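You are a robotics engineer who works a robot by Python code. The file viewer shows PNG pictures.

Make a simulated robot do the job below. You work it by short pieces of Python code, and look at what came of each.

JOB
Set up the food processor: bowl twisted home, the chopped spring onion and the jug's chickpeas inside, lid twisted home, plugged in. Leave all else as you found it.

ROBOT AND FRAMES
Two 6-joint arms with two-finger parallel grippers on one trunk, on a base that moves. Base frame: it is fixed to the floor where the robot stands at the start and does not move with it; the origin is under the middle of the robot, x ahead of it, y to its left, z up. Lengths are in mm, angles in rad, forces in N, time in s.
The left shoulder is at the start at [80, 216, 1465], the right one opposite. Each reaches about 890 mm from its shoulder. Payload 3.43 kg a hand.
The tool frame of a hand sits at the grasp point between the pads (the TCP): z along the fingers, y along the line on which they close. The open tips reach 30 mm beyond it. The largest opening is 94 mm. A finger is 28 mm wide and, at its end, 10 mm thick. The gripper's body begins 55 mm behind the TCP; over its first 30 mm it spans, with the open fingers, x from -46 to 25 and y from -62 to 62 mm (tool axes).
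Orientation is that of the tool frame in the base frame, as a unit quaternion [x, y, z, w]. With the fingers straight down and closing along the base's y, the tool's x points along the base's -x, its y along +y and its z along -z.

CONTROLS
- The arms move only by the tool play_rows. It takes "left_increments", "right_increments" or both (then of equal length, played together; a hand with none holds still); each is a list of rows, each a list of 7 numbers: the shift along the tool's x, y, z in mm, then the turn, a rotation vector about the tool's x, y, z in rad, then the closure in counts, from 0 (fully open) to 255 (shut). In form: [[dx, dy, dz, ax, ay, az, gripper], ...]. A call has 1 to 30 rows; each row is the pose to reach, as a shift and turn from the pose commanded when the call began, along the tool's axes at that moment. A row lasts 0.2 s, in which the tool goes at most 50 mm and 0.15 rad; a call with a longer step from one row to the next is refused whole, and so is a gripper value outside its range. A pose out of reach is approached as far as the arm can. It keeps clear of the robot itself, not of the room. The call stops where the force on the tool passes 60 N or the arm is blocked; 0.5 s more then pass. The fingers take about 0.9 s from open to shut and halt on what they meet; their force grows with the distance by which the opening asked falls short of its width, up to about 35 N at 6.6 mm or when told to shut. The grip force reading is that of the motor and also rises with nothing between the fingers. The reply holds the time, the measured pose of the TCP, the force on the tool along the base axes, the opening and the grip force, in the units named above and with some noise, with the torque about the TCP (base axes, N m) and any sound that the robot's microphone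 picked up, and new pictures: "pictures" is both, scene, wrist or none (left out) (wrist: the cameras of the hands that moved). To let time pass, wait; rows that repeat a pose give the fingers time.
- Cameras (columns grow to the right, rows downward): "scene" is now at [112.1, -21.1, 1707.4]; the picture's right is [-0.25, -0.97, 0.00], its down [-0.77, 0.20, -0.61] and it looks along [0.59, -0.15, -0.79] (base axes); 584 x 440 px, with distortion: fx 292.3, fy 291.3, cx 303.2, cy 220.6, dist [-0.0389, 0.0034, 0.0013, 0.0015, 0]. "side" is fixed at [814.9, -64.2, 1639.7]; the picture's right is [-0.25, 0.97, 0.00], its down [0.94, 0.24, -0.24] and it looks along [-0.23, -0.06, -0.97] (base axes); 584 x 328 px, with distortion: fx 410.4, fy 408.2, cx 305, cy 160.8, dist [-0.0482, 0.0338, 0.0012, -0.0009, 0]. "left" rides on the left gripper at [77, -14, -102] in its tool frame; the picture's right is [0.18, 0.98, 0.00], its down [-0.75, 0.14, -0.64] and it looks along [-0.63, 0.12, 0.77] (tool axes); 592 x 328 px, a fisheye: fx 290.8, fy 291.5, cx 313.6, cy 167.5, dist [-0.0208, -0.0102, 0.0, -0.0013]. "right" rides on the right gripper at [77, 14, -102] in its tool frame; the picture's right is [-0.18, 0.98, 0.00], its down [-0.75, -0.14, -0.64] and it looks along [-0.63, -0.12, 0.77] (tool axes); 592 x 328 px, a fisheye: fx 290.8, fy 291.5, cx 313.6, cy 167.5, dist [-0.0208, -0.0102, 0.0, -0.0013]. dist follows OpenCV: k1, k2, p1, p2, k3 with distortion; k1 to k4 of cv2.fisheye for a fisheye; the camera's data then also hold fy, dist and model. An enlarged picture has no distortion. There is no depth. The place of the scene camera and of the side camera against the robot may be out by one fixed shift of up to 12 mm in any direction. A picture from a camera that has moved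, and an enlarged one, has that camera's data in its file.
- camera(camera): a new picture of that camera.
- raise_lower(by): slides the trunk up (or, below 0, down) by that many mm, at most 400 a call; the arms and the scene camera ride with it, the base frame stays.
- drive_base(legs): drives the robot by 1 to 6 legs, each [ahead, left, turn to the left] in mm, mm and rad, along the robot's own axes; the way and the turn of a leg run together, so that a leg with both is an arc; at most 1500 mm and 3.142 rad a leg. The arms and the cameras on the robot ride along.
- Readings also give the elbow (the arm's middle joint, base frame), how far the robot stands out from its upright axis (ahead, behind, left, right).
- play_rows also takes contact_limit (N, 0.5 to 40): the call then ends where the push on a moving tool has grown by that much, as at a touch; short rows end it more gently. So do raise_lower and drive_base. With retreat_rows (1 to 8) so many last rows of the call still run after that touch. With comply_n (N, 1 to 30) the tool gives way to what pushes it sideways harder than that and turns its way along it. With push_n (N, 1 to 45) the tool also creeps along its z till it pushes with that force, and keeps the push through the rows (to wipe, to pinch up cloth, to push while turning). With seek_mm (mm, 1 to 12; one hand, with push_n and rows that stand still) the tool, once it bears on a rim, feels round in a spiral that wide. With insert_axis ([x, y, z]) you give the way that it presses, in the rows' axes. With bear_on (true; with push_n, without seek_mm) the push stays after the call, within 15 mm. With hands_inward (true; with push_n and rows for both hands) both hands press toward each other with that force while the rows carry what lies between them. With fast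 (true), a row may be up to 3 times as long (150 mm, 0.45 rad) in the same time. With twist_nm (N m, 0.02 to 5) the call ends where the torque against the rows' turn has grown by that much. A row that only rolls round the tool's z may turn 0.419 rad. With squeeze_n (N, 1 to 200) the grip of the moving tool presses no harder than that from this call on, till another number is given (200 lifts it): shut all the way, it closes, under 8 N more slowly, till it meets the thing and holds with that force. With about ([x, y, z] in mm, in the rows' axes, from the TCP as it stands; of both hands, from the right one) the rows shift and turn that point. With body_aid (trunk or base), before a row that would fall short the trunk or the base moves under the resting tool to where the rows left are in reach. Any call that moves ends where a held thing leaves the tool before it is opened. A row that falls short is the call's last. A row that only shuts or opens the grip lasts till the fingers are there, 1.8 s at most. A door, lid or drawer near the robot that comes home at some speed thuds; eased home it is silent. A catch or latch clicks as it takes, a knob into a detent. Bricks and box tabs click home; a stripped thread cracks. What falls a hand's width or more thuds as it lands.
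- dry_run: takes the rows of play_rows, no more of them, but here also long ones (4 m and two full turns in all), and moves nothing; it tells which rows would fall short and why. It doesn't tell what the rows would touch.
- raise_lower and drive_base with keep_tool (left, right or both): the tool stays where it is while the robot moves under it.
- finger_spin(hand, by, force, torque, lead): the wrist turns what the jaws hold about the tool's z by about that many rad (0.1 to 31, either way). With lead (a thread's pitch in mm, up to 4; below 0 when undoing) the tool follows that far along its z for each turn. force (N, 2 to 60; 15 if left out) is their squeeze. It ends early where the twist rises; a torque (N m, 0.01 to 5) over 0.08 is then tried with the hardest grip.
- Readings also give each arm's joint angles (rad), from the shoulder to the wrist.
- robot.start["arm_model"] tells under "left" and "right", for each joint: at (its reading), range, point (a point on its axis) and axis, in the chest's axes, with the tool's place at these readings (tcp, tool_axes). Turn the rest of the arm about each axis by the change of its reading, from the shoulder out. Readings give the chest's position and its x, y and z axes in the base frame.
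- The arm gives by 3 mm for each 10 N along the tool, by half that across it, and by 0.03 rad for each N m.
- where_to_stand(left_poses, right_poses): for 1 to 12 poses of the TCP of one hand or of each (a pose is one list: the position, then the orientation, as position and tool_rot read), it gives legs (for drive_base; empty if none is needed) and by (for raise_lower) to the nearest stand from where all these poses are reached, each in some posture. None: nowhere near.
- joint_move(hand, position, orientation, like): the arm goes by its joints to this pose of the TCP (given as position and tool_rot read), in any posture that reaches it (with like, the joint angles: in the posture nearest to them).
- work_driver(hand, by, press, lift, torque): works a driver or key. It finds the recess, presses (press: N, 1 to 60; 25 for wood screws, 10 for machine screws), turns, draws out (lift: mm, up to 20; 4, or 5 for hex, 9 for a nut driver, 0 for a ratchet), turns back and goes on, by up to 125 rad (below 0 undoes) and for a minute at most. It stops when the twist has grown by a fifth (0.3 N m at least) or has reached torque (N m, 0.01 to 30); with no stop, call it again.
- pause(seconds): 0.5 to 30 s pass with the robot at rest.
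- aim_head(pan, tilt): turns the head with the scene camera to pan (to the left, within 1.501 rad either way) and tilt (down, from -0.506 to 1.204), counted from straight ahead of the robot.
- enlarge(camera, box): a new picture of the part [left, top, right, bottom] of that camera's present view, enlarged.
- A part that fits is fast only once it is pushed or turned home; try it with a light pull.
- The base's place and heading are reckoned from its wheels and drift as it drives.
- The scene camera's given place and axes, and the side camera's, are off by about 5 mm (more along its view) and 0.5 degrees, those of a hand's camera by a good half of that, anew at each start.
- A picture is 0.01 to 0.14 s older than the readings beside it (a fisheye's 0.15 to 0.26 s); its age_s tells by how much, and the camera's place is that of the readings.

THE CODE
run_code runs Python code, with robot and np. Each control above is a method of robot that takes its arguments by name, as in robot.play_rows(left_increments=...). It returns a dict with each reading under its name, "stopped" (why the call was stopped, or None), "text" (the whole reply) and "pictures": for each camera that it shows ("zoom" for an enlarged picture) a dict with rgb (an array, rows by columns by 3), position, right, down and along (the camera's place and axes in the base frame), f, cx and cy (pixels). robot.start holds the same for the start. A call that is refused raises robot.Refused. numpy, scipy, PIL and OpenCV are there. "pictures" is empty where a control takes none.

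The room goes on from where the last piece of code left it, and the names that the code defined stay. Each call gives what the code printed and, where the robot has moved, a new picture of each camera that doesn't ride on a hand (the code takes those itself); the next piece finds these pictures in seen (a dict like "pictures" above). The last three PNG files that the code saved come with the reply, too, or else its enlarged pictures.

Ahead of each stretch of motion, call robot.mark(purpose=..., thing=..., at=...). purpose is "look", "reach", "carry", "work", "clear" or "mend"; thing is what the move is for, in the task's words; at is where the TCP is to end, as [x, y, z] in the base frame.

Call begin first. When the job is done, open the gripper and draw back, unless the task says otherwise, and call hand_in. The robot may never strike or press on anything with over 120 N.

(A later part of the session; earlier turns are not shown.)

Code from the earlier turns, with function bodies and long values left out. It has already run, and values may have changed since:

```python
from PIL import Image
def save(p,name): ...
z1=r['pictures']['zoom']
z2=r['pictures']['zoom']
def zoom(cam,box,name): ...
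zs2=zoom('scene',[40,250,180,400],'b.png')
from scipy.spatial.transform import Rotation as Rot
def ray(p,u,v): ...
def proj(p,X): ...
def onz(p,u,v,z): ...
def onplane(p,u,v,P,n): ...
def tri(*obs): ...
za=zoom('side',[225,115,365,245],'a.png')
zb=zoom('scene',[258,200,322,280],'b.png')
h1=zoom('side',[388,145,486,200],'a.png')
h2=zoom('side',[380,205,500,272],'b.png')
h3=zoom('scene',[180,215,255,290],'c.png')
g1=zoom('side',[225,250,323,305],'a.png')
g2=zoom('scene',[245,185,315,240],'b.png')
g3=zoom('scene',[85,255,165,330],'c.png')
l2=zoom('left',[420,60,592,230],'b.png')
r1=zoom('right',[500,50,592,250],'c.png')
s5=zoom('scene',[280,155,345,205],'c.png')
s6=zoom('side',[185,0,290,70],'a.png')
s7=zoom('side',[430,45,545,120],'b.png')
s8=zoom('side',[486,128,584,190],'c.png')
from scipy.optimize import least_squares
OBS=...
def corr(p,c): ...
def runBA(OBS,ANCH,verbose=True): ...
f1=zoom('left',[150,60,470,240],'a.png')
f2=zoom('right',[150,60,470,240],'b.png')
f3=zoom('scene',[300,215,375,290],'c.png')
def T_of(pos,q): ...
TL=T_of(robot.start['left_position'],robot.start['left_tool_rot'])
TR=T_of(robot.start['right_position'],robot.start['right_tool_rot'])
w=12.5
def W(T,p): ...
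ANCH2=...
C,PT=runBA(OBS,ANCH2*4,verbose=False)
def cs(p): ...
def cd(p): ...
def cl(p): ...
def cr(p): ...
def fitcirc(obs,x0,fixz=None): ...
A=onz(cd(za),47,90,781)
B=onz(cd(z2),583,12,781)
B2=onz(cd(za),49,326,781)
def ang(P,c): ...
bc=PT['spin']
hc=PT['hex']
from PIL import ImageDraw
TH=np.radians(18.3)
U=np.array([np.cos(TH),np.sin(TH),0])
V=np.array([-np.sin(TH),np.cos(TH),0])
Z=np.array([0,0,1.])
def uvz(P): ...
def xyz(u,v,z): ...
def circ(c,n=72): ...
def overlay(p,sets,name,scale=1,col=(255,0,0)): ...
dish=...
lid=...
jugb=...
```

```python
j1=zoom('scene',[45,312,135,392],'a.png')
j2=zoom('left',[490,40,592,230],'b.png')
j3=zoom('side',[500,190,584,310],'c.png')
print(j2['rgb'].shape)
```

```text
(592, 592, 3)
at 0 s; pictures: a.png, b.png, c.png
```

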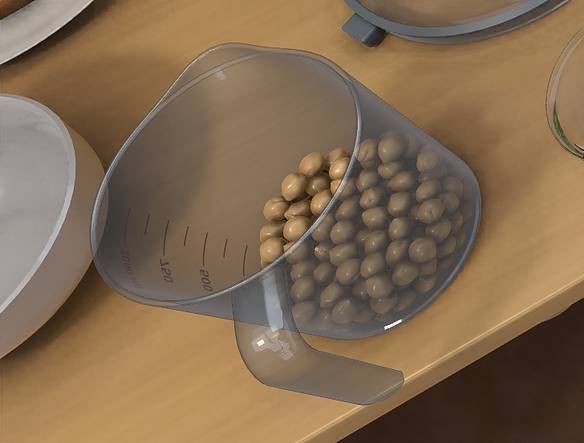

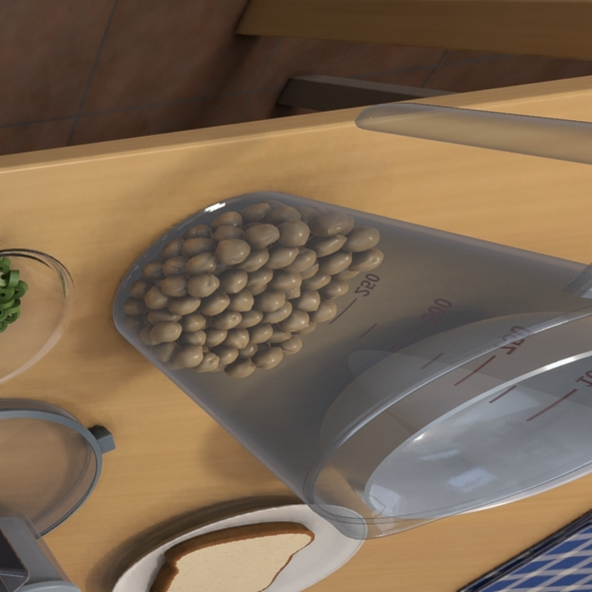

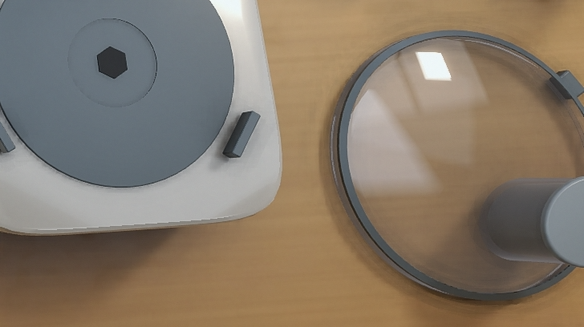

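```python
jug=fitcirc([(cs(j1),[(91,240),(160,304),(290,254),(361,120),(300,54),(125,140),(110,285),(340,190)]),(cl(j2),[(305,495),(360,420),(480,343),(591,308),(500,503)])],[450,500,920,60]);print('jug rim',jug)
print('handle tip',tri((cs(j1),403,385),(cl(j2),357,119)))
zr=jug[0][2]
print('spout',onz(cs(j1),222,45,zr),ang(onz(cs(j1),222,45,zr),jug[0]))
print('handle root',ang(onz(cs(j1),260,285,zr-10),jug[0]), ang(onz(cs(j1),275,355,zr-15),jug[0]))
print('tip ang',ang(tri((cs(j1),403,385),(cl(j2),357,119))[0],jug[0]))
lid=fitcirc([(cs(g3),[(108,265),(350,54),(474,150),(225,372),(400,300),(135,343)]),(cl(j2),[(102,470),(30,404),(70,515)]),(cd(j3),[(339,140),(450,31),(480,300),(375,65),(380,255),(530,52)])],[680,400,800,97]);print('lid',lid)
print('tab',tri((cs(g3),150,362),(cl(j2),102,439),(cd(j3),567,84)))
tube=fitcirc([(cs(g3),[(102,145),(195,56),(232,78),(135,165),(200,130),(140,85)]),(cd(j3),[(543,218),(583,177),(583,267),(555,190),(555,252)]),(cl(l2),[(198,523),(160,505),(160,546)])],[700,480,860,30]);print('tube',tube)
overlay(cs(j1),[circ(jug[0]),circ([*jug[0][:2],783,50])],'a.png',1.5)
overlay(cs(g3),[circ(lid[0]),circ(tube[0]),circ([*tube[0][:2],797,tube[0][3]])],'b.png',1.5)
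overlay(cd(j3),[circ(lid[0]),circ(tube[0]),circ([*tube[0][:2],797,tube[0][3]])],'c.png',1.5)
```

```text
jug rim (array([455.2 , 497.47, 923.42,  60.6 ]), np.float64(4.384358312342357))
handle tip (array([369.19, 464.49, 807.71]), array([1.87, 1.87]))
spout [523.05 514.43 923.42] (14.0, 69.9)
handle root (-161.3, 58.8) (-162.0, 92.5)
tip ang (-159.0, 92.1)
lid (array([660.06, 457.86, 792.38,  99.3 ]), np.float64(2.9397985245899747))
tab (array([582.52, 524.13, 789.94]), array([1.19, 1.66, 1.09]))
tube (array([694.1 , 498.08, 861.66,  32.68]), np.float64(7.326705190645555))
at 0 s; pictures: a.png, b.png, c.png
```

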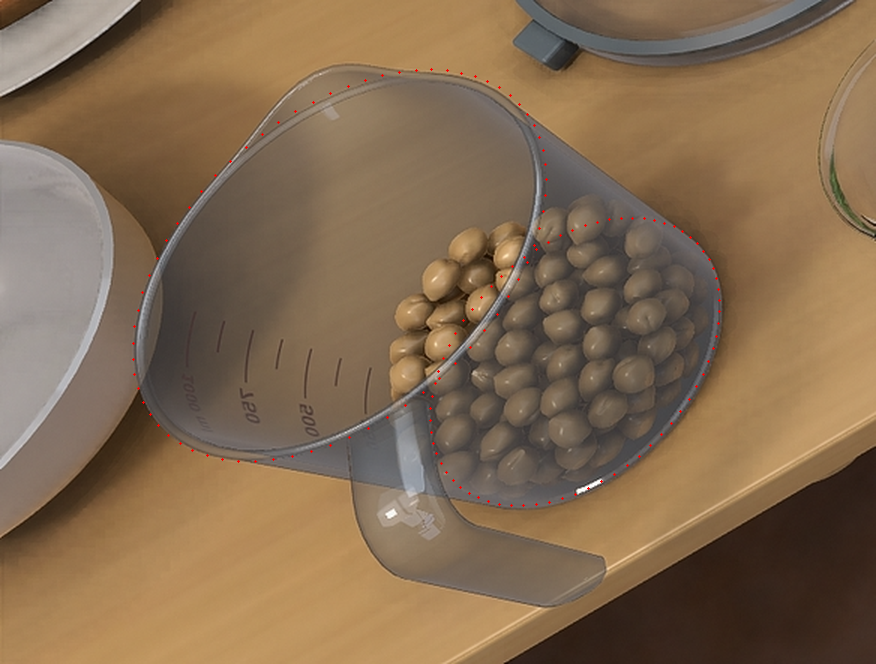

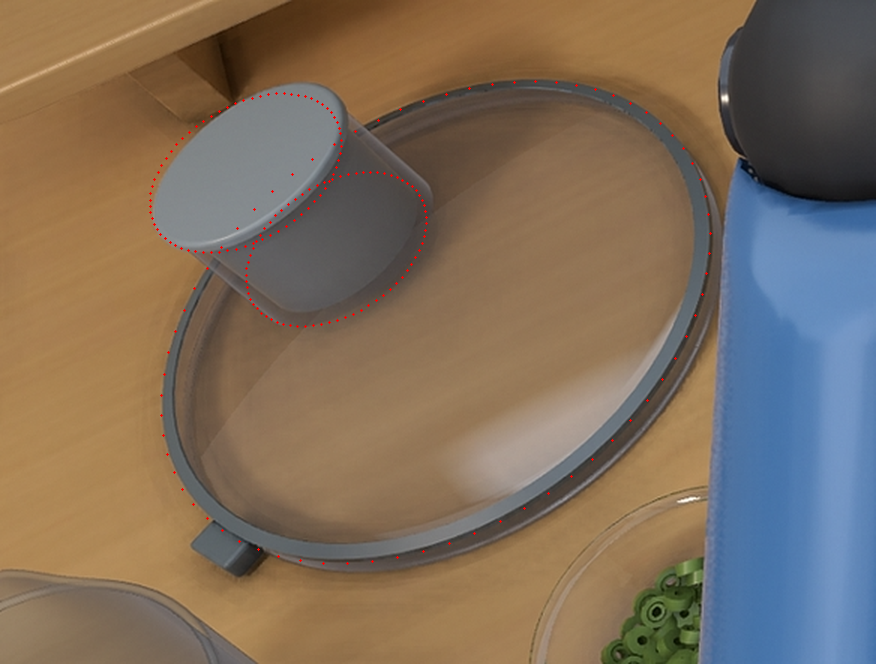

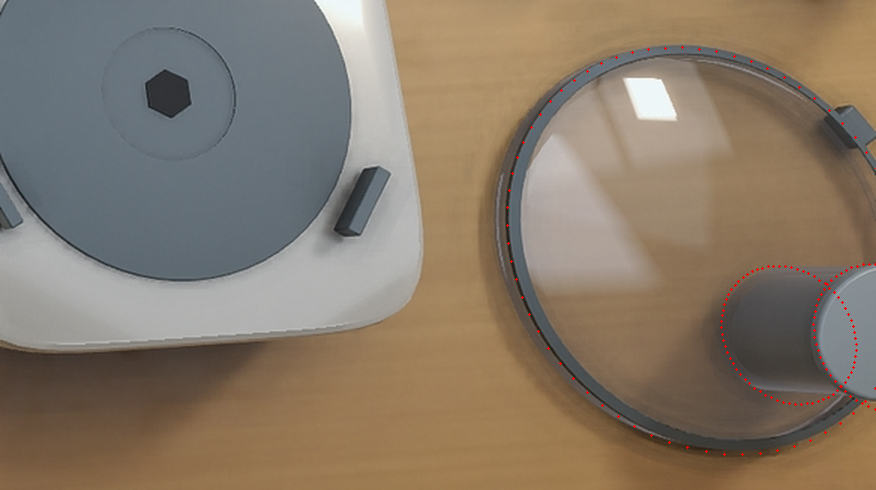

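```python
k1=zoom('scene',[30,170,170,290],'a.png')
k2=zoom('left',[440,220,560,328],'b.png')
k3=zoom('scene',[150,95,330,235],'c.png')
```

```text
at 0 s; pictures: a.png, b.png, c.png
```

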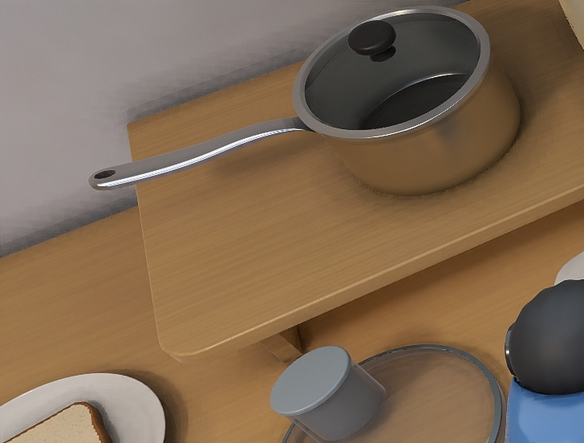

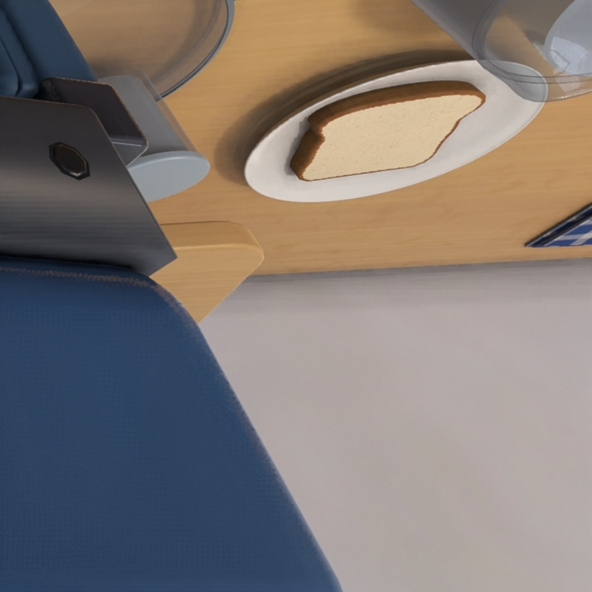

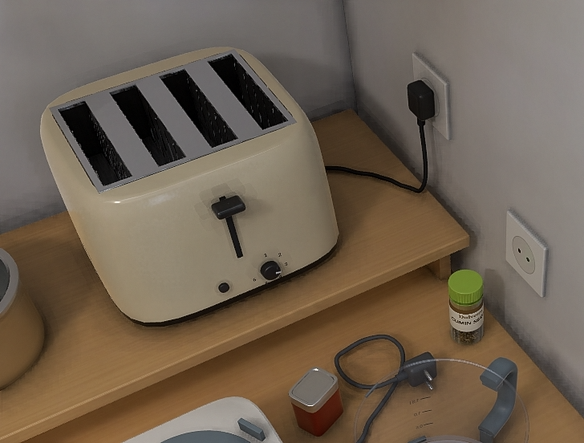

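```python
P,e=tri((cs(k1),174,352),(cl(k2),258,250));print('shelf corner',uvz(P),e)
for zz in (880,890,900):
    print(zz,uvz(onz(cs(k1),400,272,zz)),uvz(onz(cs(k1),200,352,zz)),uvz(onz(cs(s5),146,118,zz)),uvz(onz(cr(r1),591,449,zz)),uvz(onz(cr(r1),591,470,zz)),uvz(onz(cl(k2),200,246,zz)))
print('toaster front bottom',uvz(onz(cs(k3),140,326,890)),uvz(onz(cs(k3),335,255,890)))
for n in PT: print(n,uvz(PT[n]))
print('white bowl',fitcirc([(cs(zs2),[(75,231),(121,285),(70,365),(0,392),(0,265)]),(cl(j2),[(368,495),(450,412),(591,355),(480,503)])],[400,650,850,90]))
# plug
for nm,(u,v) in dict(tl=(188,124),tr=(305,120),bl=(188,193),br=(305,192)).items(): print(nm,uvz(onz(cd(g1),u,v,817)))
for nm,(u,v) in dict(pin=(249,62),pinroot=(249,119)).items(): print(nm,uvz(onz(cd(g1),u,v,810)))
for nm,(u,v) in dict(s1=(351,142),s2=(351,172),c1=(420,150),c2=(420,169)).items(): print(nm,uvz(onz(cd(g1),u,v,800)))
print('pins',uvz(tri((cd(g1),249,66),(cs(g2),321,239))[0]),uvz(tri((cd(g1),249,66),(cs(g2),322,261))[0]))
print('top center',uvz(tri((cd(g1),245,152),(cs(g2),289,184))[0]))
print('relief end',uvz(tri((cd(g1),351,157),(cs(g2),231,238))[0]))
print('tin',uvz(tri((cd(z2),101,301),(cs(h3),459,17))[0]))
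print('cord exit',uvz(onz(cd(z1),455,267,786)))
```

```text
shelf corner [895.24 341.92 882.42] [0.8 0.8]
880 [876.54 154.73 880.  ] [884.38 324.17 880.  ] [ 884.87 -528.55  880.  ] [854.51  67.39 880.  ] [889.19  80.82 880.  ] [889.99 301.64 880.  ]
890 [867.16 152.22 890.  ] [874.91 319.6  890.  ] [ 875.38 -522.78  890.  ] [829.97  48.07 890.  ] [863.09  60.9  890.  ] [865.32 286.94 890.  ]
900 [857.78 149.71 900.  ] [865.43 315.04 900.  ] [ 865.9  -517.01  900.  ] [805.44  28.76 900.  ] [837.    40.98 900.  ] [840.65 272.24 900.  ]
toaster front bottom [ 954.23 -100.07  890.  ] [ 938.02 -355.64  890.  ]
hex [687.49 -65.84 898.7 ]
knob [536.13 -65.75 854.25]
spin [ 605.33 -318.87  860.69]
corner [ 507.51 -524.15  781.02]
sh1 [ 759.47 -535.36  932.67]
sh2 [ 778.31 -535.39  932.65]
cumin [ 810.82 -476.14  885.04]
lugA [ 556.13 -387.69  787.37]
hookB [ 725.98 -149.89  909.99]
pin [ 748.2  -383.41  810.69]
white bowl (array([487.96, 684.99, 853.8 ,  71.  ]), np.float64(5.20929781213114))
tl [ 766.38 -403.39  817.  ]
tr [ 767.7  -365.16  817.  ]
bl [ 788.01 -404.22  817.  ]
br [ 790.27 -366.3   817.  ]
pin [ 747.97 -383.22  810.  ]
pinroot [ 766.22 -384.04  810.  ]
s1 [ 776.03 -351.34  800.  ]
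s2 [ 785.63 -351.87  800.  ]
c1 [ 780.15 -328.55  800.  ]
c2 [ 786.22 -328.93  800.  ]
pins [ 749.   -383.93  810.28] [ 749.15 -384.64  792.55]
top center [ 776.41 -384.04  825.11]
relief end [ 780.92 -351.41  799.92]
tin [ 788.67 -244.9   843.36]
cord exit [ 702.7  -171.78  786.  ]
at 0 s; pictures: none, as the robot has not moved
```

```python
AM=robot.start['arm_model']
def fk(hand,q,full=False):
    m=AM[hand]; T=np.eye(4); pts=[]; axs=[]
    for i in range(7):
        a=np.array(m['axis'][i],float); p=np.array(m['point'][i],float)
        pts.append(T[:3,:3]@p+T[:3,3]); axs.append(T[:3,:3]@a)
        if np.linalg.norm(a)<.5: continue
        R=Rot.from_rotvec(a/np.linalg.norm(a)*(q[i]-m['at'][i])).as_matrix()
        S=np.eye(4);S[:3,:3]=R;S[:3,3]=p-R@p; T=T@S
    T0=np.eye(4);T0[:3,:3]=Rot.from_matrix(np.array(m['tool_axes']).T).as_matrix();T0[:3,3]=m['tcp']
    return (T@T0,np.array(pts),np.array(axs)) if full else T@T0
def ik(hand,Tc,q0,it=60):
    q=np.array(q0,float); rg=np.array(AM[hand]['range'])
    for _ in range(it):
        T,P,A=fk(hand,q,True)
        e=np.r_[(Tc[:3,3]-T[:3,3])/300,Rot.from_matrix(Tc[:3,:3]@T[:3,:3].T).as_rotvec()]
        if np.linalg.norm(e)<1e-4: break
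        J=np.vstack([np.cross(A,T[:3,3]-P).T/300,A.T])
        dq=J.T@np.linalg.solve(J@J.T+1e-3*np.eye(6),e)
        n=np.abs(dq).max(); dq*=min(1,.4/max(n,1e-9))
        q=np.clip(q+dq,rg[:,0],rg[:,1])
    return q,np.linalg.norm(e)*300
def margin(hand,q):
    rg=np.array(AM[hand]['range']); m=np.minimum(q-rg[:,0],rg[:,1]-q); m[2]=9; return m.min()
def chestT(u,v,hd,z):
    T=np.eye(4);T[:3,:3]=Rot.from_euler('z',hd).as_matrix();T[:3,3]=xyz(u,v,z);return T
def pose(p,zdir,xdir=None,ydir=None):
    z=np.array(zdir,float);z/=np.linalg.norm(z)
    if xdir is not None:
        x=np.array(xdir,float);x-=z*(x@z);x/=np.linalg.norm(x);y=np.cross(z,x)
    else:
        y=np.array(ydir,float);y-=z*(y@z);y/=np.linalg.norm(y);x=np.cross(y,z)
    T=np.eye(4);T[:3,:3]=np.stack([x,y,z],1);T[:3,3]=p;return T
def rad(a): a=np.radians(a); return np.array([np.cos(a),np.sin(a),0])
def rotabout(T,P,axis,deg):
    R=Rot.from_rotvec(np.array(axis,float)/np.linalg.norm(axis)*np.radians(deg)).as_matrix()
    S=np.eye(4);S[:3,:3]=R;S[:3,3]=np.array(P)-R@np.array(P);return S@T
def shift(T,d): T=T.copy();T[:3,3]+=d;return T
def interp(A,B,s):
    T=np.eye(4);T[:3,3]=A[:3,3]*(1-s)+B[:3,3]*s
    T[:3,:3]=Rot.from_rotvec(Rot.from_matrix(B[:3,:3]@A[:3,:3].T).as_rotvec()*s).as_matrix()@A[:3,:3];return T
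def chain(hand,Ts,ch,q0,n=6,verbose=False,names=None):
    q=np.array(q0,float); Ci=np.linalg.inv(ch); worst=0;mm=9;big=0; prev=ch@fk(hand,q); out=[]
    for k,T in enumerate(Ts):
        for s in np.linspace(0,1,n+1)[1:]:
            q2,e=ik(hand,Ci@interp(prev,T,s),q,25); big=max(big,np.abs(q2-q).max()); q=q2; worst=max(worst,e); mm=min(mm,margin(hand,q))
        prev=T; out.append(q)
        if verbose:
            _,P,_=fk(hand,q,True); print(names[k] if names else k,q,round(e,1),'elbow',uvz(W(ch,P[3])).round(),'wrist',uvz(W(ch,P[5])).round())
    return worst,mm,big,out
BC=np.array([674.8,-112.6,781.]); HC=np.array([673.3,153.1,899.]); SL=np.radians(4.2)
def bowlgrip(c,a,depth=20):
    r=rad(a); p=c+r*(91.5-depth*np.tan(SL))+Z*(144-depth)
    return pose(p,-Z*np.cos(SL)-r*np.sin(SL),ydir=-r)
RB=[shift(bowlgrip(BC,-92),Z*70),bowlgrip(BC,-92),shift(bowlgrip(BC,-92),Z*145),shift(bowlgrip(HC,-92),Z*25),bowlgrip(HC,-92),bowlgrip(HC,-152),bowlgrip(HC,-32)]
DC=np.array([497.4,348.7,823.])
def dishgrip(a,sl=20):
    r=rad(a); s=np.radians(sl); zd=-Z*np.cos(s)-r*np.sin(s)
    return pose(DC+r*47-zd*13,zd,ydir=r)
qL=robot.start['left_joint angles'];qR=robot.start['right_joint angles']
for st in [(120,-66,TH,1400),(160,-66,TH,1400),(160,-66,TH,1460),(200,-66,TH,1460)]:
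    print(st); print(chain('right',RB,chestT(*st),qR,verbose=True)[:3])
```

```text
(120, -66, np.float64(0.3193952531149623), 1400)
0 [ 0.35  0.18  0.    1.93  0.09 -2.01  0.05] 35.4 elbow [ 295. -317. 1050.] wrist [ 569. -417. 1180.]
1 [ 0.35  0.12  0.    1.77  0.08 -1.89  0.03] 0.0 elbow [ 275. -309. 1045.] wrist [ 569. -417. 1109.]
2 [ 0.36  0.3   0.    2.07  0.11 -2.01  0.07] 131.7 elbow [ 333. -331. 1065.] wrist [ 565. -417. 1267.]
3 [-0.25  0.45  0.    1.78  0.07 -2.01  0.65] 65.2 elbow [ 385. -234. 1090.] wrist [ 650. -165. 1256.]
4 [-0.25  0.42  0.    1.74  0.07 -2.01  0.65] 38.6 elbow [ 375. -236. 1084.] wrist [ 651. -165. 1229.]
5 [-0.48  0.34  0.    1.87 -0.03 -2.01  1.86] 47.2 elbow [ 337. -211. 1070.] wrist [ 583.  -84. 1229.]
6 [-0.24  0.7   0.    1.24  0.07 -1.97 -0.43] 0.0 elbow [ 454. -220. 1147.] wrist [ 754. -147. 1227.]
(np.float64(131.6907226220322), np.float64(0.0), np.float64(0.3840957838293364))
(160, -66, np.float64(0.3193952531149623), 1400)
0 [ 0.39  0.09  0.    2.05  0.09 -2.01  0.01] 47.3 elbow [ 302. -308. 1042.] wrist [ 569. -417. 1181.]
1 [ 0.39  0.02  0.    1.89  0.08 -1.91 -0.01] 0.0 elbow [ 281. -298. 1039.] wrist [ 569. -417. 1109.]
2 [ 0.4   0.22  0.    2.21  0.11 -2.01  0.04] 154.8 elbow [ 347. -326. 1055.] wrist [ 563. -417. 1272.]
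3 [-0.28  0.37  0.    1.93  0.08 -2.01  0.68] 89.4 elbow [ 398. -237. 1075.] wrist [ 650. -165. 1258.]
4 [-0.28  0.33  0.    1.89  0.07 -2.01  0.67] 59.8 elbow [ 385. -240. 1069.] wrist [ 650. -165. 1230.]
5 [-0.52  0.25  0.    2.   -0.03 -2.01  1.91] 64.9 elbow [ 350. -218. 1059.] wrist [ 583.  -84. 1231.]
6 [-0.26  0.59  0.    1.45  0.08 -2.01 -0.4 ] 20.8 elbow [ 464. -223. 1119.] wrist [ 754. -147. 1228.]
(np.float64(154.82968169620906), np.float64(0.0), np.float64(0.388406013001118))
(160, -66, np.float64(0.3193952531149623), 1460)
0 [ 0.39  0.03  0.    1.91  0.08 -1.94 -0.01] 0.0 elbow [ 283. -299. 1099.] wrist [ 569. -417. 1179.]
1 [ 0.39 -0.    0.    1.72  0.07 -1.73 -0.03] 0.0 elbow [ 273. -296. 1098.] wrist [ 569. -417. 1109.]
2 [ 0.39  0.11  0.    2.08  0.09 -2.01  0.01] 66.6 elbow [ 309. -310. 1104.] wrist [ 568. -417. 1258.]
3 [-0.28  0.28  0.    1.83  0.07 -2.01  0.66] 20.6 elbow [ 370. -245. 1122.] wrist [ 651. -165. 1253.]
4 [-0.28  0.25  0.    1.78  0.06 -1.99  0.66] 0.0 elbow [ 362. -247. 1119.] wrist [ 651. -165. 1227.]
5 [-0.52  0.17  0.    1.89 -0.03 -1.99  1.91] 0.0 elbow [ 326. -232. 1110.] wrist [ 584.  -84. 1227.]
6 [-0.26  0.54  0.    1.33  0.07 -1.9  -0.41] 0.0 elbow [ 450. -226. 1168.] wrist [ 754. -147. 1227.]
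(np.float64(66.57958639977186), np.float64(0.0), np.float64(0.3956211836548378))
(200, -66, np.float64(0.3193952531149623), 1460)
0 [ 0.44 -0.07  0.    2.02  0.08 -1.96 -0.06] 0.0 elbow [ 289. -286. 1096.] wrist [ 569. -417. 1179.]
1 [ 0.44 -0.1   0.    1.83  0.07 -1.74 -0.07] 0.0 elbow [ 280. -282. 1096.] wrist [ 569. -417. 1109.]
2 [ 0.44  0.01  0.    2.2   0.09 -2.01 -0.03] 76.3 elbow [ 318. -300. 1098.] wrist [ 568. -417. 1259.]
3 [-0.31  0.18  0.    1.96  0.07 -2.01  0.7 ] 35.0 elbow [ 378. -251. 1111.] wrist [ 651. -165. 1253.]
4 [-0.31  0.16  0.    1.91  0.06 -2.01  0.69] 6.3 elbow [ 368. -254. 1108.] wrist [ 651. -165. 1227.]
5 [-0.58  0.09  0.    2.   -0.03 -2.01  1.96] 5.2 elbow [ 337. -244. 1102.] wrist [ 584.  -84. 1227.]
6 [-0.28  0.43  0.    1.52  0.07 -1.97 -0.39] 0.0 elbow [ 457. -231. 1146.] wrist [ 754. -147. 1227.]
(np.float64(76.27242381130866), np.float64(0.0), np.float64(0.40235066364456995))
at 0 s; pictures: none, as the robot has not moved
```

```python
print('bar',uvz(onz(cl(l2),378,85,0)),'leg',uvz(onz(cl(l2),338,25,0)))
print('robot base front',onz(cd(robot.start['pictures']['side']),390,118,250),onz(cd(robot.start['pictures']['side']),310,100,250))
JC=np.array([455.,497.5,781.]); JA=-160.5
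def juggrip():
    r=rad(JA); t=rad(JA-90)
    return pose(JC+r*92+Z*82-t*12,t,xdir=Z)
def jugpose(lip,yaw,tilt,G=None):
    G=juggrip() if G is None else G
    d=rad(JA+180); L0=JC+d*70+Z*142
    T=rotabout(G,L0,np.cross(Z,d),tilt); T=rotabout(T,L0,Z,yaw); return shift(T,np.array(lip)-L0)
def jugseq(yaw):
    G=juggrip(); d=rad(JA+180+yaw)
    return [shift(G,-G[:3,2]*70+Z*100),shift(G,-G[:3,2]*60),G,shift(G,Z*170),jugpose(HC-d*150+Z*210,yaw,30),jugpose(HC-d*50+Z*175,yaw,70),jugpose(HC-d*45+Z*160,yaw,115)]
def dishseq(a,yaw):
    G=dishgrip(a); d=-rad(a); L0=DC+d*48
    def f(lip,yaw,tilt):
        T=rotabout(G,L0,np.cross(Z,d),tilt); T=rotabout(T,L0,Z,yaw); return shift(T,np.array(lip)-L0)
    d2=-rad(a+yaw)
    return [shift(G,-G[:3,2]*60),G,f(L0+Z*100,0,10),f(L0+Z*260,yaw/2,35),f(HC+Z*190-d2*20,yaw,45),f(HC+Z*160-d2*20,yaw,130)]
LC=np.array([660.,457.5,781.]); TC=np.array([694.,498.,862.])
def lidseq(sg):
    G=pose(TC,-Z,ydir=sg*rad(50))
    def f(c,yaw): return shift(rotabout(G,LC,Z,yaw),np.array(c)-LC)
    return [shift(G,Z*60),G,f(LC+Z*120,20),f(LC+Z*270-V*80,80),f(HC+Z*160,150),f(HC+Z*134,150),f(HC+Z*134,105)]
for st in [(170,114,TH),(150,100,TH),(170,70,TH)]:
    print('=====',st)
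    print('bowl');print(chain('right',RB,chestT(*st,1505),qR,verbose=True)[:3])
    print('jug');print(chain('right',jugseq(-40),chestT(*st,1440),qR,verbose=True)[:3])
    print('dish');print(chain('left',dishseq(-7,-15),chestT(*st,1470),qL,verbose=True)[:3])
    for sg in(1,-1):
        print('lid');print(chain('left',lidseq(sg),chestT(*st,1490),qL,verbose=True)[:3])
```

```text
np.float64(0.0), np.float64(2.9397062330814987))
===== (150, 100, np.float64(0.3193952531149623))
bowl
0 [ 0.73  0.28  0.    1.45  0.07 -1.75 -0.36] 0.0 elbow [ 330. -205. 1167.] wrist [ 569. -417. 1179.]
1 [ 0.73  0.29  0.    1.21  0.07 -1.53 -0.38] 0.0 elbow [ 334. -208. 1169.] wrist [ 569. -417. 1109.]
2 [ 0.73  0.31  0.    1.64  0.07 -1.98 -0.34] 0.0 elbow [ 338. -212. 1171.] wrist [ 569. -417. 1254.]
3 [ 0.12  0.23  0.    1.75  0.08 -1.96  0.27] 0.0 elbow [ 347. -129. 1160.] wrist [ 651. -165. 1252.]
4 [ 0.12  0.21  0.    1.69  0.07 -1.89  0.26] 0.0 elbow [ 341. -129. 1158.] wrist [ 651. -165. 1227.]
5 [-0.09  0.03  0.    1.92  0.01 -1.88  1.49] 0.0 elbow [ 276. -111. 1144.] wrist [ 584.  -84. 1227.]
6 [ 0.06  0.5   0.    1.26  0.06 -1.81 -0.74] 0.0 elbow [ 436. -128. 1205.] wrist [ 754. -147. 1227.]
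(np.float64(0.028404532765121275), np.float64(0.014523092309227437), np.float64(0.38229380312720607))
jug
0 [-0.52 -0.06  0.    1.39  1.7  -1.09  1.29] 0.0 elbow [ 243. -108. 1076.] wrist [502.  41. 963.]
1 [-0.55  0.15  0.    0.76  1.91 -1.16  0.84] 0.0 elbow [ 308.  -68. 1087.] wrist [502.  51. 863.]
2 [-0.7   0.31  0.    0.51  2.07 -1.1   0.7 ] 0.0 elbow [ 341.  -22. 1106.] wrist [501. 111. 863.]
3 [-0.7  -0.    0.    1.55  1.59 -0.9   1.54] 0.0 elbow [ 258.  -92. 1078.] wrist [ 501.  111. 1033.]
4 [-0.84 -0.72  0.    2.39  0.56 -0.11  3.  ] 33.0 elbow [  88. -272. 1143.] wrist [ 302.  -35. 1138.]
5 [ 0.09 -0.39  0.    2.44  1.27 -1.06  3.  ] 105.8 elbow [ 128. -106. 1090.] wrist [ 425. -134. 1205.]
6 [ 0.32 -0.01  0.    2.2   1.36 -1.28  3.  ] 366.5 elbow [ 261. -126. 1077.] wrist [ 527. -216. 1231.]
(np.float64(366.49448246662547), np.float64(0.0), np.float64(0.7359871003709263))
dish
0 [-0.4   0.53  0.    0.87 -0.02 -1.75 -1.62] 0.0 elbow [ 428.  233. 1176.] wrist [ 710.  114. 1084.]
1 [-0.4   0.54  0.    0.65 -0.02 -1.54 -1.61] 0.0 elbow [ 431.  231. 1179.] wrist [ 692.  123. 1028.]
2 [-0.39  0.3   0.    1.44 -0.01 -1.92 -1.62] 0.0 elbow [ 362.  261. 1135.] wrist [ 657.  139. 1154.]
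3 [-0.38  0.24  0.    2.22  0.06 -2.01 -1.72] 72.7 elbow [ 344.  270. 1127.] wrist [ 555.  185. 1352.]
4 [-0.7   0.81  0.    1.21  0.   -1.59 -1.58] 0.0 elbow [ 452.  131. 1248.] wrist [ 683.  -63. 1354.]
5 [-0.69 -0.01  0.    1.54 -0.03  0.39 -1.54] 0.0 elbow [ 256.  294. 1108.] wrist [ 500.   93. 1057.]
(np.float64(72.65931839102575), np.float64(0.0), np.float64(0.44072057881797266))
lid
0 [-0.1   0.81  0.    0.44  0.   -1.24 -0.91] 7.6 elbow [ 517.  286. 1268.] wrist [ 805.  256. 1132.]
1 [-0.1   0.74  0.    0.44  0.   -1.17 -0.91] 42.5 elbow [ 500.  288. 1248.] wrist [ 778.  259. 1093.]
2 [-0.04  1.11  0.    0.04 -0.15  2.01 -0.8 ] 1007.3 elbow [ 570.  301. 1361.] wrist [ 844.  290. 1197.]
3 [-0.22  0.61  0.    1.49 -2.86  2.01 -2.52] 102.1 elbow [ 462.  263. 1215.] wrist [ 748.  197. 1344.]
4 [-0.76  0.68  0.    1.38 -2.86  2.01 -0.77] 99.5 elbow [ 417.  139. 1233.] wrist [ 633.  -65. 1352.]
5 [-0.76  0.66  0.    1.35 -2.86  2.   -0.79] 98.5 elbow [ 412.  144. 1226.] wrist [ 633.  -65. 1325.]
6 [-0.69  0.62  0.    1.42 -2.86  2.01 -1.63] 98.3 elbow [ 415.  164. 1216.] wrist [ 647.  -27. 1325.]
(np.float64(1066.8040570774951), np.float64(0.0), np.float64(3.1328522194507142))
lid
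0 [-0.1   0.81  0.    0.44  0.   -1.24  2.23] 7.6 elbow [ 517.  286. 1268.] wrist [ 805.  256. 1132.]
1 [-0.1   0.74  0.    0.44  0.   -1.17  2.23] 42.5 elbow [ 500.  288. 1248.] wrist [ 778.  259. 1092.]
2 [-0.04  0.92  0.    0.45 -0.14  1.86  2.38] 1023.7 elbow [ 541.  302. 1301.] wrist [ 844.  289. 1201.]
3 [-0.22  0.61  0.    1.49 -2.86  2.01  0.62] 102.1 elbow [ 462.  263. 1215.] wrist [ 748.  197. 1344.]
4 [-0.76  0.68  0.    1.38 -2.86  2.01  2.37] 99.5 elbow [ 417.  139. 1233.] wrist [ 633.  -65. 1352.]
5 [-0.76  0.66  0.    1.35 -2.86  2.    2.36] 98.5 elbow [ 412.  144. 1226.] wrist [ 633.  -65. 1325.]
6 [-0.69  0.62  0.    1.42 -2.86  2.01  1.51] 98.3 elbow [ 415.  164. 1216.] wrist [ 647.  -27. 1325.]
(np.float64(1105.4931717808333), np.float64(0.0), np.float64(3.0325498087521217))
===== (170, 70, np.float64(0.3193952531149623))
bowl
0 [ 0.71  0.18  0.    1.59  0.07 -1.79 -0.34] 0.0 elbow [ 326. -211. 1155.] wrist [ 569. -417. 1179.]
1 [ 0.71  0.18  0.    1.36  0.07 -1.57 -0.35] 0.0 elbow [ 328. -212. 1156.] wrist [ 569. -417. 1109.]
2 [ 0.71  0.22  0.    1.77  0.08 -2.01 -0.32] 2.4 elbow [ 337. -219. 1159.] wrist [ 569. -417. 1254.]
3 [ 0.05  0.17  0.    1.83  0.08 -1.98  0.34] 0.0 elbow [ 347. -150. 1154.] wrist [ 651. -165. 1252.]
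4 [ 0.05  0.15  0.    1.77  0.07 -1.9   0.33] 0.0 elbow [ 340. -150. 1152.] wrist [ 651. -165. 1227.]
5 [-0.18 -0.02  0.    1.97 -0.   -1.88  1.58] 0.0 elbow [ 281. -140. 1142.] wrist [ 584.  -84. 1227.]
6 [ 0.    0.44  0.    1.36  0.06 -1.84 -0.68] 0.0 elbow [ 437. -146. 1192.] wrist [ 754. -147. 1227.]
(np.float64(4.362650038422289), np.float64(0.0), np.float64(0.38978451458108654))
jug
0 [-0.64 -0.06  0.    1.39  1.74 -0.98  1.27] 0.0 elbow [ 262. -137. 1076.] wrist [502.  41. 963.]
1 [-0.66  0.15  0.    0.75  2.   -1.08  0.8 ] 0.0 elbow [ 322.  -89. 1088.] wrist [502.  51. 863.]
2 [-0.8   0.35  0.    0.45  2.17 -1.05  0.63] 0.0 elbow [ 360.  -33. 1112.] wrist [501. 111. 863.]
3 [-0.8   0.01  0.    1.53  1.6  -0.8   1.53] 0.0 elbow [ 279. -116. 1078.] wrist [ 501.  111. 1033.]
4 [-1.09 -0.67  0.    2.38 -0.94 -0.22  3.  ] 477.4 elbow [ 158. -319. 1133.] wrist [ 307.  -37. 1139.]
5 [-0.07 -0.45  0.    2.48  1.18 -0.92  3.  ] 114.3 elbow [ 125. -154. 1098.] wrist [ 425. -134. 1205.]
6 [ 0.25 -0.08  0.    2.28  1.31 -1.22  3.  ] 372.6 elbow [ 256. -147. 1076.] wrist [ 527. -216. 1230.]
(np.float64(477.3776754751907), np.float64(0.0), np.float64(1.2680616590679676))
dish
0 [-0.36  0.41  0.    1.06 -0.03 -1.82 -1.66] 0.0 elbow [ 418.  223. 1153.] wrist [ 710.  114. 1084.]
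1 [-0.35  0.4   0.    0.89 -0.03 -1.64 -1.66] 0.0 elbow [ 415.  225. 1151.] wrist [ 692.  123. 1028.]
2 [-0.35  0.22  0.    1.56 -0.02 -1.95 -1.67] 0.0 elbow [ 358.  247. 1124.] wrist [ 657.  139. 1154.]
3 [-0.32  0.18  0.    2.32  0.08 -2.01 -1.76] 87.5 elbow [ 346.  254. 1120.] wrist [ 554.  185. 1353.]
4 [-0.68  0.72  0.    1.4   0.01 -1.68 -1.59] 0.0 elbow [ 457.  119. 1221.] wrist [ 683.  -63. 1354.]
5 [-0.66 -0.1   0.    1.64 -0.12  0.39 -1.45] 0.0 elbow [ 250.  286. 1106.] wrist [ 500.   93. 1057.]
(np.float64(87.46697863792062), np.float64(0.0), np.float64(0.9962573096956464))
lid
0 [-0.05  0.73  0.    0.58  0.   -1.31 -0.96] 0.0 elbow [ 518.  271. 1245.] wrist [ 815.  255. 1127.]
1 [-0.05  0.72  0.    0.43  0.   -1.15 -0.96] 25.1 elbow [ 517.  271. 1243.] wrist [ 793.  256. 1083.]
2 [ 0.07  1.09  0.    0.03 -0.42  2.01 -1.17] 987.2 elbow [ 588.  311. 1357.] wrist [ 859.  330. 1188.]
3 [-0.18  0.55  0.    1.61 -2.86  2.01 -2.56] 109.2 elbow [ 467.  247. 1200.] wrist [ 747.  197. 1345.]
4 [-0.74  0.59  0.    1.56 -2.86  2.01 -0.78] 108.1 elbow [ 421.  128. 1210.] wrist [ 632.  -65. 1353.]
5 [-0.74  0.56  0.    1.52 -2.86  2.01 -0.79] 100.3 elbow [ 415.  134. 1203.] wrist [ 633.  -65. 1326.]
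6 [-0.67  0.53  0.    1.58 -2.86  2.01 -1.64] 102.8 elbow [ 418.  153. 1195.] wrist [ 646.  -27. 1326.]
(np.float64(1065.7816161313851), np.float64(0.0), np.float64(2.9827420347293856))
lid
0 [-0.05  0.73  0.    0.58  0.   -1.31  2.18] 0.0 elbow [ 518.  271. 1244.] wrist [ 815.  255. 1127.]
1 [-0.05  0.72  0.    0.43  0.   -1.15  2.18] 25.1 elbow [ 517.  271. 1243.] wrist [ 793.  256. 1083.]
2 [ 0.07  1.07  0.    0.03 -0.4   2.01  1.99] 989.9 elbow [ 585.  310. 1349.] wrist [ 851.  329. 1173.]
3 [-0.18  0.55  0.    1.61 -2.86  2.01  0.58] 109.2 elbow [ 467.  247. 1200.] wrist [ 747.  197. 1345.]
4 [-0.74  0.59  0.    1.56 -2.86  2.01  2.37] 108.1 elbow [ 421.  128. 1210.] wrist [ 632.  -65. 1353.]
5 [-0.74  0.56  0.    1.52 -2.86  2.01  2.35] 100.3 elbow [ 415.  134. 1203.] wrist [ 633.  -65. 1326.]
6 [-0.67  0.53  0.    1.58 -2.86  2.01  1.5 ] 102.8 elbow [ 418.  153. 1195.] wrist [ 646.  -27. 1326.]
(np.float64(1052.0116131773661), np.float64(0.0), np.float64(2.9821446965413383))
at 0 s; pictures: none, as the robot has not moved
```

```python
KIN={}
for h in('left','right'):
    T0,P0,A0=fk(h,np.zeros(7),True); KIN[h]=(T0,P0,A0)
    print(h,T0.round(3),P0,A0,sep='\n')
print('bar',uvz(onz(cl(l2),378,85,0)),'leg',uvz(onz(cl(l2),338,25,0)))
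print('robot base front',onz(cd(robot.start['pictures']['side']),390,118,250),onz(cd(robot.start['pictures']['side']),310,100,250))
```

```text
left
[[  -1.     -0.      0.     80.02]
 [  -0.      1.      0.    215.66]
 [  -0.     -0.     -1.   -884.77]
 [   0.      0.      0.      1.  ]]
[[  79.7   215.7   102.1 ]
 [  79.7   215.7     0.2 ]
 [  79.73  215.66 -108.52]
 [ 116.79  215.65 -362.23]
 [  79.79  215.66 -463.86]
 [  79.88  215.64 -679.77]
 [  79.99  215.66 -749.77]]
[[-0.  0.  1.]
 [ 0. -1.  0.]
 [ 0.  0.  0.]
 [ 0. -1.  0.]
 [-0.  0.  1.]
 [ 0. -1.  0.]
 [-0. -0.  1.]]
right
[[  -1.     -0.      0.     79.95]
 [  -0.      1.      0.   -215.61]
 [  -0.      0.     -1.   -884.78]
 [   0.      0.      0.      1.  ]]
[[  79.7  -215.6   102.1 ]
 [  79.7  -215.6     0.2 ]
 [  79.67 -215.6  -108.54]
 [ 116.78 -215.63 -362.25]
 [  79.84 -215.59 -463.88]
 [  79.85 -215.65 -679.78]
 [  79.95 -215.63 -749.78]]
[[ 0.  0. -1.]
 [ 0. -1.  0.]
 [ 0.  0.  0.]
 [ 0. -1.  0.]
 [ 0.  0. -1.]
 [ 0. -1. -0.]
 [ 0.  0. -1.]]
bar [ 714.88 1112.53    0.  ] leg [597.22 973.6    0.  ]
robot base front [251.41 114.91 250.  ] [ 256.41 -179.    250.  ]
at 0 s; pictures: none, as the robot has not moved
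```

```python
L1=np.hypot(37.1,362.45); a1=np.arctan2(37.1,362.45); L2=np.hypot(37,317.55); a2=np.arctan2(-37,317.55)
def aik(hand,Tc,br):
    sg=1 if hand=='left' else -1
    w=Tc[:3,3]-205*Tc[:3,2]-np.array([79.7,sg*215.65,.2])
    yaw=np.arctan2(w[1],w[0]); r=np.hypot(w[0],w[1]); D=np.hypot(r,w[2]); over=max(0,D-(L1+L2-.5)); D=min(D,L1+L2-.5)
    ph=np.arctan2(r,-w[2]); b=np.arccos((L1*L1+D*D-L2*L2)/(2*L1*D)); g=np.pi-np.arccos((L1*L1+L2*L2-D*D)/(2*L1*L2))
    q2=ph-b-a1; q4=g+a1-a2
    Ra=Rot.from_euler('z',yaw).as_matrix()@Rot.from_euler('y',-(q2+q4)).as_matrix()
    M=Ra.T@Tc[:3,:3]@np.diag([-1,1,-1.])
    # M=Rz(a)Ry(-q6)Rz(c)
    s=np.hypot(M[0,2],M[1,2]); be=np.arctan2(s,M[2,2])*(1 if br<0 else -1); k=1 if br<0 else -1
    a=np.arctan2(k*M[1,2],k*M[0,2]); c=np.arctan2(k*M[2,1],-k*M[2,0])
    return np.array([sg*yaw,q2,0,q4,sg*a,-be,sg*c]),over
for h,T,q in(('left',TL,qL),('right',TR,qR)):
    ch=np.eye(4);ch[:3,3]=robot.start['chest position'];print(aik(h,np.linalg.inv(ch)@T,-1),q)
def dense(Ts,n=8):
    o=[Ts[0]]
    for A,B in zip(Ts[:-1],Ts[1:]): o+=[interp(A,B,s) for s in np.linspace(0,1,n+1)[1:]]
    return o
def score(hand,Ts,ch,br,verbose=False):
    Ci=np.linalg.inv(ch); Q=[];ov=0
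    for T in dense(Ts):
        q,o=aik(hand,Ci@T,br);Q.append(q);ov=max(ov,o)
    Q=np.array(Q); Q[:,[4,6]]=np.unwrap(Q[:,[4,6]],axis=0)
    m=min(margin(hand,q) for q in Q); 
    if verbose:
        for q in Q[::8]:
            _,P,_=fk(hand,q,True);print(q,'elbow',uvz(W(ch,P[3])).round(),'wrist',uvz(W(ch,P[5])).round())
    return round(m,2),round(ov),round(np.abs(Q[:,5]).min(),2),round(Q[:,3].min(),2),round(np.abs(np.diff(Q,axis=0)).sum(0)[4],1)
for st in [(170,114,TH),(170,40,TH),(120,100,TH),(200,150,TH-.2),(200,150,0)]:
    print('=====',st)
    print('bowl',score('right',RB,chestT(*st,1505),-1))
    for zt in(1430,1480):
        print(' z',zt)
        for h in('right','left'):
            print('jug',h,[(yaw,br,score(h,jugseq(yaw),chestT(*st,zt),br)) for yaw in(0,-30,-60) for br in(1,)])
        print('lid',[score('left',lidseq(sg),chestT(*st,zt),-1) for sg in(1,-1)])
```

```text
(array([-0.15,  0.11,  0.  ,  1.8 ,  0.  , -1.91,  0.15]), 0) [-0.152, 0.106, 0.0, 1.801, 0.0, -1.909, 0.152]
(array([ 0.11,  0.19,  0.  ,  1.79, -0.  , -1.98, -0.11]), 0) [0.11, 0.185, 0.0, 1.791, 0.0, -1.976, -0.112]
===== (170, 114, np.float64(0.3193952531149623))
bowl (np.float64(0.0), 0, np.float64(1.54), np.float64(1.23), np.float64(0.2))
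 z 1430
jug right [(0, 1, (np.float64(-0.51), 0, np.float64(0.89), np.float64(0.8), np.float64(1.5))), (-30, 1, (np.float64(0.07), 0, np.float64(0.73), np.float64(0.8), np.float64(0.9))), (-60, 1, (np.float64(-1.45), 0, np.float64(0.07), np.float64(0.8), np.float64(5.7)))]
jug left [(0, 1, (np.float64(-0.9), 81, np.float64(2.15), np.float64(0.29), np.float64(3.3))), (-30, 1, (np.float64(-0.46), 0, np.float64(2.15), np.float64(0.42), np.float64(1.8))), (-60, 1, (np.float64(-0.4), 0, np.float64(1.65), np.float64(0.42), np.float64(1.3)))]
lid [(np.float64(-0.27), 0, np.float64(1.28), np.float64(0.52), np.float64(0.0)), (np.float64(-2.54), 0, np.float64(1.28), np.float64(0.52), np.float64(0.0))]
 z 1480
jug right [(0, 1, (np.float64(-0.56), 16, np.float64(0.9), np.float64(0.29), np.float64(1.3))), (-30, 1, (np.float64(0.22), 16, np.float64(0.74), np.float64(0.29), np.float64(1.1))), (-60, 1, (np.float64(-2.64), 16, np.float64(0.08), np.float64(0.29), np.float64(6.5)))]
jug left [(0, 1, (np.float64(-0.82), 96, np.float64(1.99), np.float64(0.29), np.float64(2.6))), (-30, 1, (np.float64(-0.5), 39, np.float64(1.99), np.float64(0.29), np.float64(1.5))), (-60, 1, (np.float64(-0.33), 39, np.float64(1.66), np.float64(0.29), np.float64(1.1)))]
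lid [(np.float64(-0.15), 21, np.float64(1.1), np.float64(0.29), np.float64(0.0)), (np.float64(-2.54), 21, np.float64(1.1), np.float64(0.29), np.float64(0.0))]
===== (170, 40, np.float64(0.3193952531149623))
bowl (np.float64(-0.02), 0, np.float64(1.58), np.float64(1.36), np.float64(0.2))
 z 1430
jug right [(0, 1, (np.float64(-0.31), 0, np.float64(0.74), np.float64(0.32), np.float64(1.6))), (-30, 1, (np.float64(0.06), 0, np.float64(0.14), np.float64(0.32), np.float64(2.3))), (-60, 1, (np.float64(-1.49), 0, np.float64(0.07), np.float64(0.32), np.float64(5.8)))]
jug left [(0, 1, (np.float64(-0.93), 23, np.float64(2.02), np.float64(0.29), np.float64(1.9))), (-30, 1, (np.float64(-0.42), 0, np.float64(2.02), np.float64(0.82), np.float64(1.4))), (-60, 1, (np.float64(-0.27), 0, np.float64(1.59), np.float64(0.82), np.float64(0.9)))]
lid [(np.float64(-0.33), 0, np.float64(1.32), np.float64(0.59), np.float64(0.0)), (np.float64(-2.44), 0, np.float64(1.32), np.float64(0.59), np.float64(0.0))]
 z 1480
jug right [(0, 1, (np.float64(-0.33), 42, np.float64(0.76), np.float64(0.29), np.float64(1.3))), (-30, 1, (np.float64(0.21), 42, np.float64(0.13), np.float64(0.29), np.float64(1.9))), (-60, 1, (np.float64(-2.06), 42, np.float64(0.11), np.float64(0.29), np.float64(6.2)))]
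jug left [(0, 1, (np.float64(-0.9), 39, np.float64(1.88), np.float64(0.29), np.float64(2.2))), (-30, 1, (np.float64(-0.47), 14, np.float64(1.88), np.float64(0.29), np.float64(1.3))), (-60, 1, (np.float64(-0.22), 14, np.float64(1.59), np.float64(0.29), np.float64(1.0)))]
lid [(np.float64(-0.21), 17, np.float64(1.1), np.float64(0.29), np.float64(0.0)), (np.float64(-2.44), 17, np.float64(1.1), np.float64(0.29), np.float64(0.0))]
===== (120, 100, np.float64(0.3193952531149623))
bowl (np.float64(0.05), 0, np.float64(1.49), np.float64(1.08), np.float64(0.2))
 z 1430
jug right [(0, 1, (np.float64(-0.32), 0, np.float64(0.95), np.float64(0.41), np.float64(1.4))), (-30, 1, (np.float64(0.13), 0, np.float64(0.8), np.float64(0.41), np.float64(1.0))), (-60, 1, (np.float64(-1.27), 0, np.float64(0.16), np.float64(0.41), np.float64(5.3)))]
jug left [(0, 1, (np.float64(-0.82), 98, np.float64(2.02), np.float64(0.29), np.float64(2.7))), (-30, 1, (np.float64(-0.35), 12, np.float64(2.02), np.float64(0.29), np.float64(1.6))), (-60, 1, (np.float64(-0.29), 12, np.float64(1.56), np.float64(0.29), np.float64(1.2)))]
lid [(np.float64(-0.18), 34, np.float64(1.2), np.float64(0.29), np.float64(0.0)), (np.float64(-2.46), 34, np.float64(1.2), np.float64(0.29), np.float64(0.0))]
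 z 1480
jug right [(0, 1, (np.float64(-0.36), 39, np.float64(0.96), np.float64(0.29), np.float64(1.1))), (-30, 1, (np.float64(0.26), 39, np.float64(0.8), np.float64(0.29), np.float64(0.9))), (-60, 1, (np.float64(-2.56), 39, np.float64(0.07), np.float64(0.29), np.float64(6.3)))]
jug left [(0, 1, (np.float64(-0.73), 113, np.float64(1.95), np.float64(0.29), np.float64(2.1))), (-30, 1, (np.float64(-0.38), 53, np.float64(1.95), np.float64(0.29), np.float64(1.2))), (-60, 1, (np.float64(-0.21), 53, np.float64(1.56), np.float64(0.29), np.float64(0.9)))]
lid [(np.float64(-0.06), 60, np.float64(1.14), np.float64(0.29), np.float64(0.0)), (np.float64(-2.46), 60, np.float64(1.14), np.float64(0.29), np.float64(0.0))]
===== (200, 150, np.float64(0.1193952531149623))
bowl (np.float64(0.02), 0, np.float64(1.5), np.float64(1.1), np.float64(0.2))
 z 1430
jug right [(0, 1, (np.float64(-0.5), 0, np.float64(0.98), np.float64(0.82), np.float64(1.4))), (-30, 1, (np.float64(0.09), 0, np.float64(0.9), np.float64(0.82), np.float64(0.7))), (-60, 1, (np.float64(-1.38), 0, np.float64(0.14), np.float64(0.82), np.float64(5.5)))]
jug left [(0, 1, (np.float64(-1.0), 59, np.float64(2.31), np.float64(0.29), np.float64(4.5))), (-30, 1, (np.float64(-0.64), 0, np.float64(2.26), np.float64(0.7), np.float64(2.1))), (-60, 1, (np.float64(-0.58), 0, np.float64(1.78), np.float64(0.7), np.float64(1.6)))]
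lid [(np.float64(-0.38), 0, np.float64(1.53), np.float64(1.09), np.float64(0.0)), (np.float64(-2.66), 0, np.float64(1.53), np.float64(1.09), np.float64(0.0))]
 z 1480
jug right [(0, 1, (np.float64(-0.56), 14, np.float64(0.98), np.float64(0.29), np.float64(1.2))), (-30, 1, (np.float64(0.25), 14, np.float64(0.91), np.float64(0.29), np.float64(0.9))), (-60, 1, (np.float64(-2.84), 14, np.float64(0.09), np.float64(0.29), np.float64(6.5)))]
jug left [(0, 1, (np.float64(-0.93), 74, np.float64(2.05), np.float64(0.29), np.float64(3.3))), (-30, 1, (np.float64(-0.68), 24, np.float64(2.05), np.float64(0.29), np.float64(1.8))), (-60, 1, (np.float64(-0.49), 24, np.float64(1.79), np.float64(0.29), np.float64(1.4)))]
lid [(np.float64(-0.25), 0, np.float64(1.33), np.float64(0.85), np.float64(0.0)), (np.float64(-2.66), 0, np.float64(1.33), np.float64(0.85), np.float64(0.0))]
===== (200, 150, 0)
bowl (np.float64(0.05), 0, np.float64(1.46), np.float64(1.0), np.float64(0.2))
 z 1430
jug right [(0, 1, (np.float64(-0.42), 0, np.float64(1.02), np.float64(0.68), np.float64(1.3))), (-30, 1, (np.float64(0.13), 0, np.float64(0.95), np.float64(0.68), np.float64(0.7))), (-60, 1, (np.float64(-1.23), 0, np.float64(0.14), np.float64(0.68), np.float64(5.2)))]
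jug left [(0, 1, (np.float64(-1.07), 35, np.float64(2.34), np.float64(0.29), np.float64(5.4))), (-30, 1, (np.float64(-0.69), 0, np.float64(2.27), np.float64(0.84), np.float64(2.2))), (-60, 1, (np.float64(-0.61), 0, np.float64(1.8), np.float64(0.84), np.float64(1.6)))]
lid [(np.float64(-0.43), 0, np.float64(1.57), np.float64(1.22), np.float64(0.0)), (np.float64(-2.68), 0, np.float64(1.57), np.float64(1.22), np.float64(0.0))]
 z 1480
jug right [(0, 1, (np.float64(-0.47), 26, np.float64(1.02), np.float64(0.29), np.float64(1.1))), (-30, 1, (np.float64(0.26), 26, np.float64(0.95), np.float64(0.29), np.float64(0.8))), (-60, 1, (np.float64(-2.82), 26, np.float64(0.02), np.float64(0.29), np.float64(6.4)))]
jug left [(0, 1, (np.float64(-0.99), 51, np.float64(2.08), np.float64(0.29), np.float64(3.7))), (-30, 1, (np.float64(-0.73), 12, np.float64(2.08), np.float64(0.29), np.float64(1.9))), (-60, 1, (np.float64(-0.52), 12, np.float64(1.82), np.float64(0.29), np.float64(1.5)))]
lid [(np.float64(-0.29), 0, np.float64(1.4), np.float64(1.01), np.float64(0.0)), (np.float64(-2.68), 0, np.float64(1.4), np.float64(1.01), np.float64(0.0))]
at 0 s; pictures: none, as the robot has not moved
```

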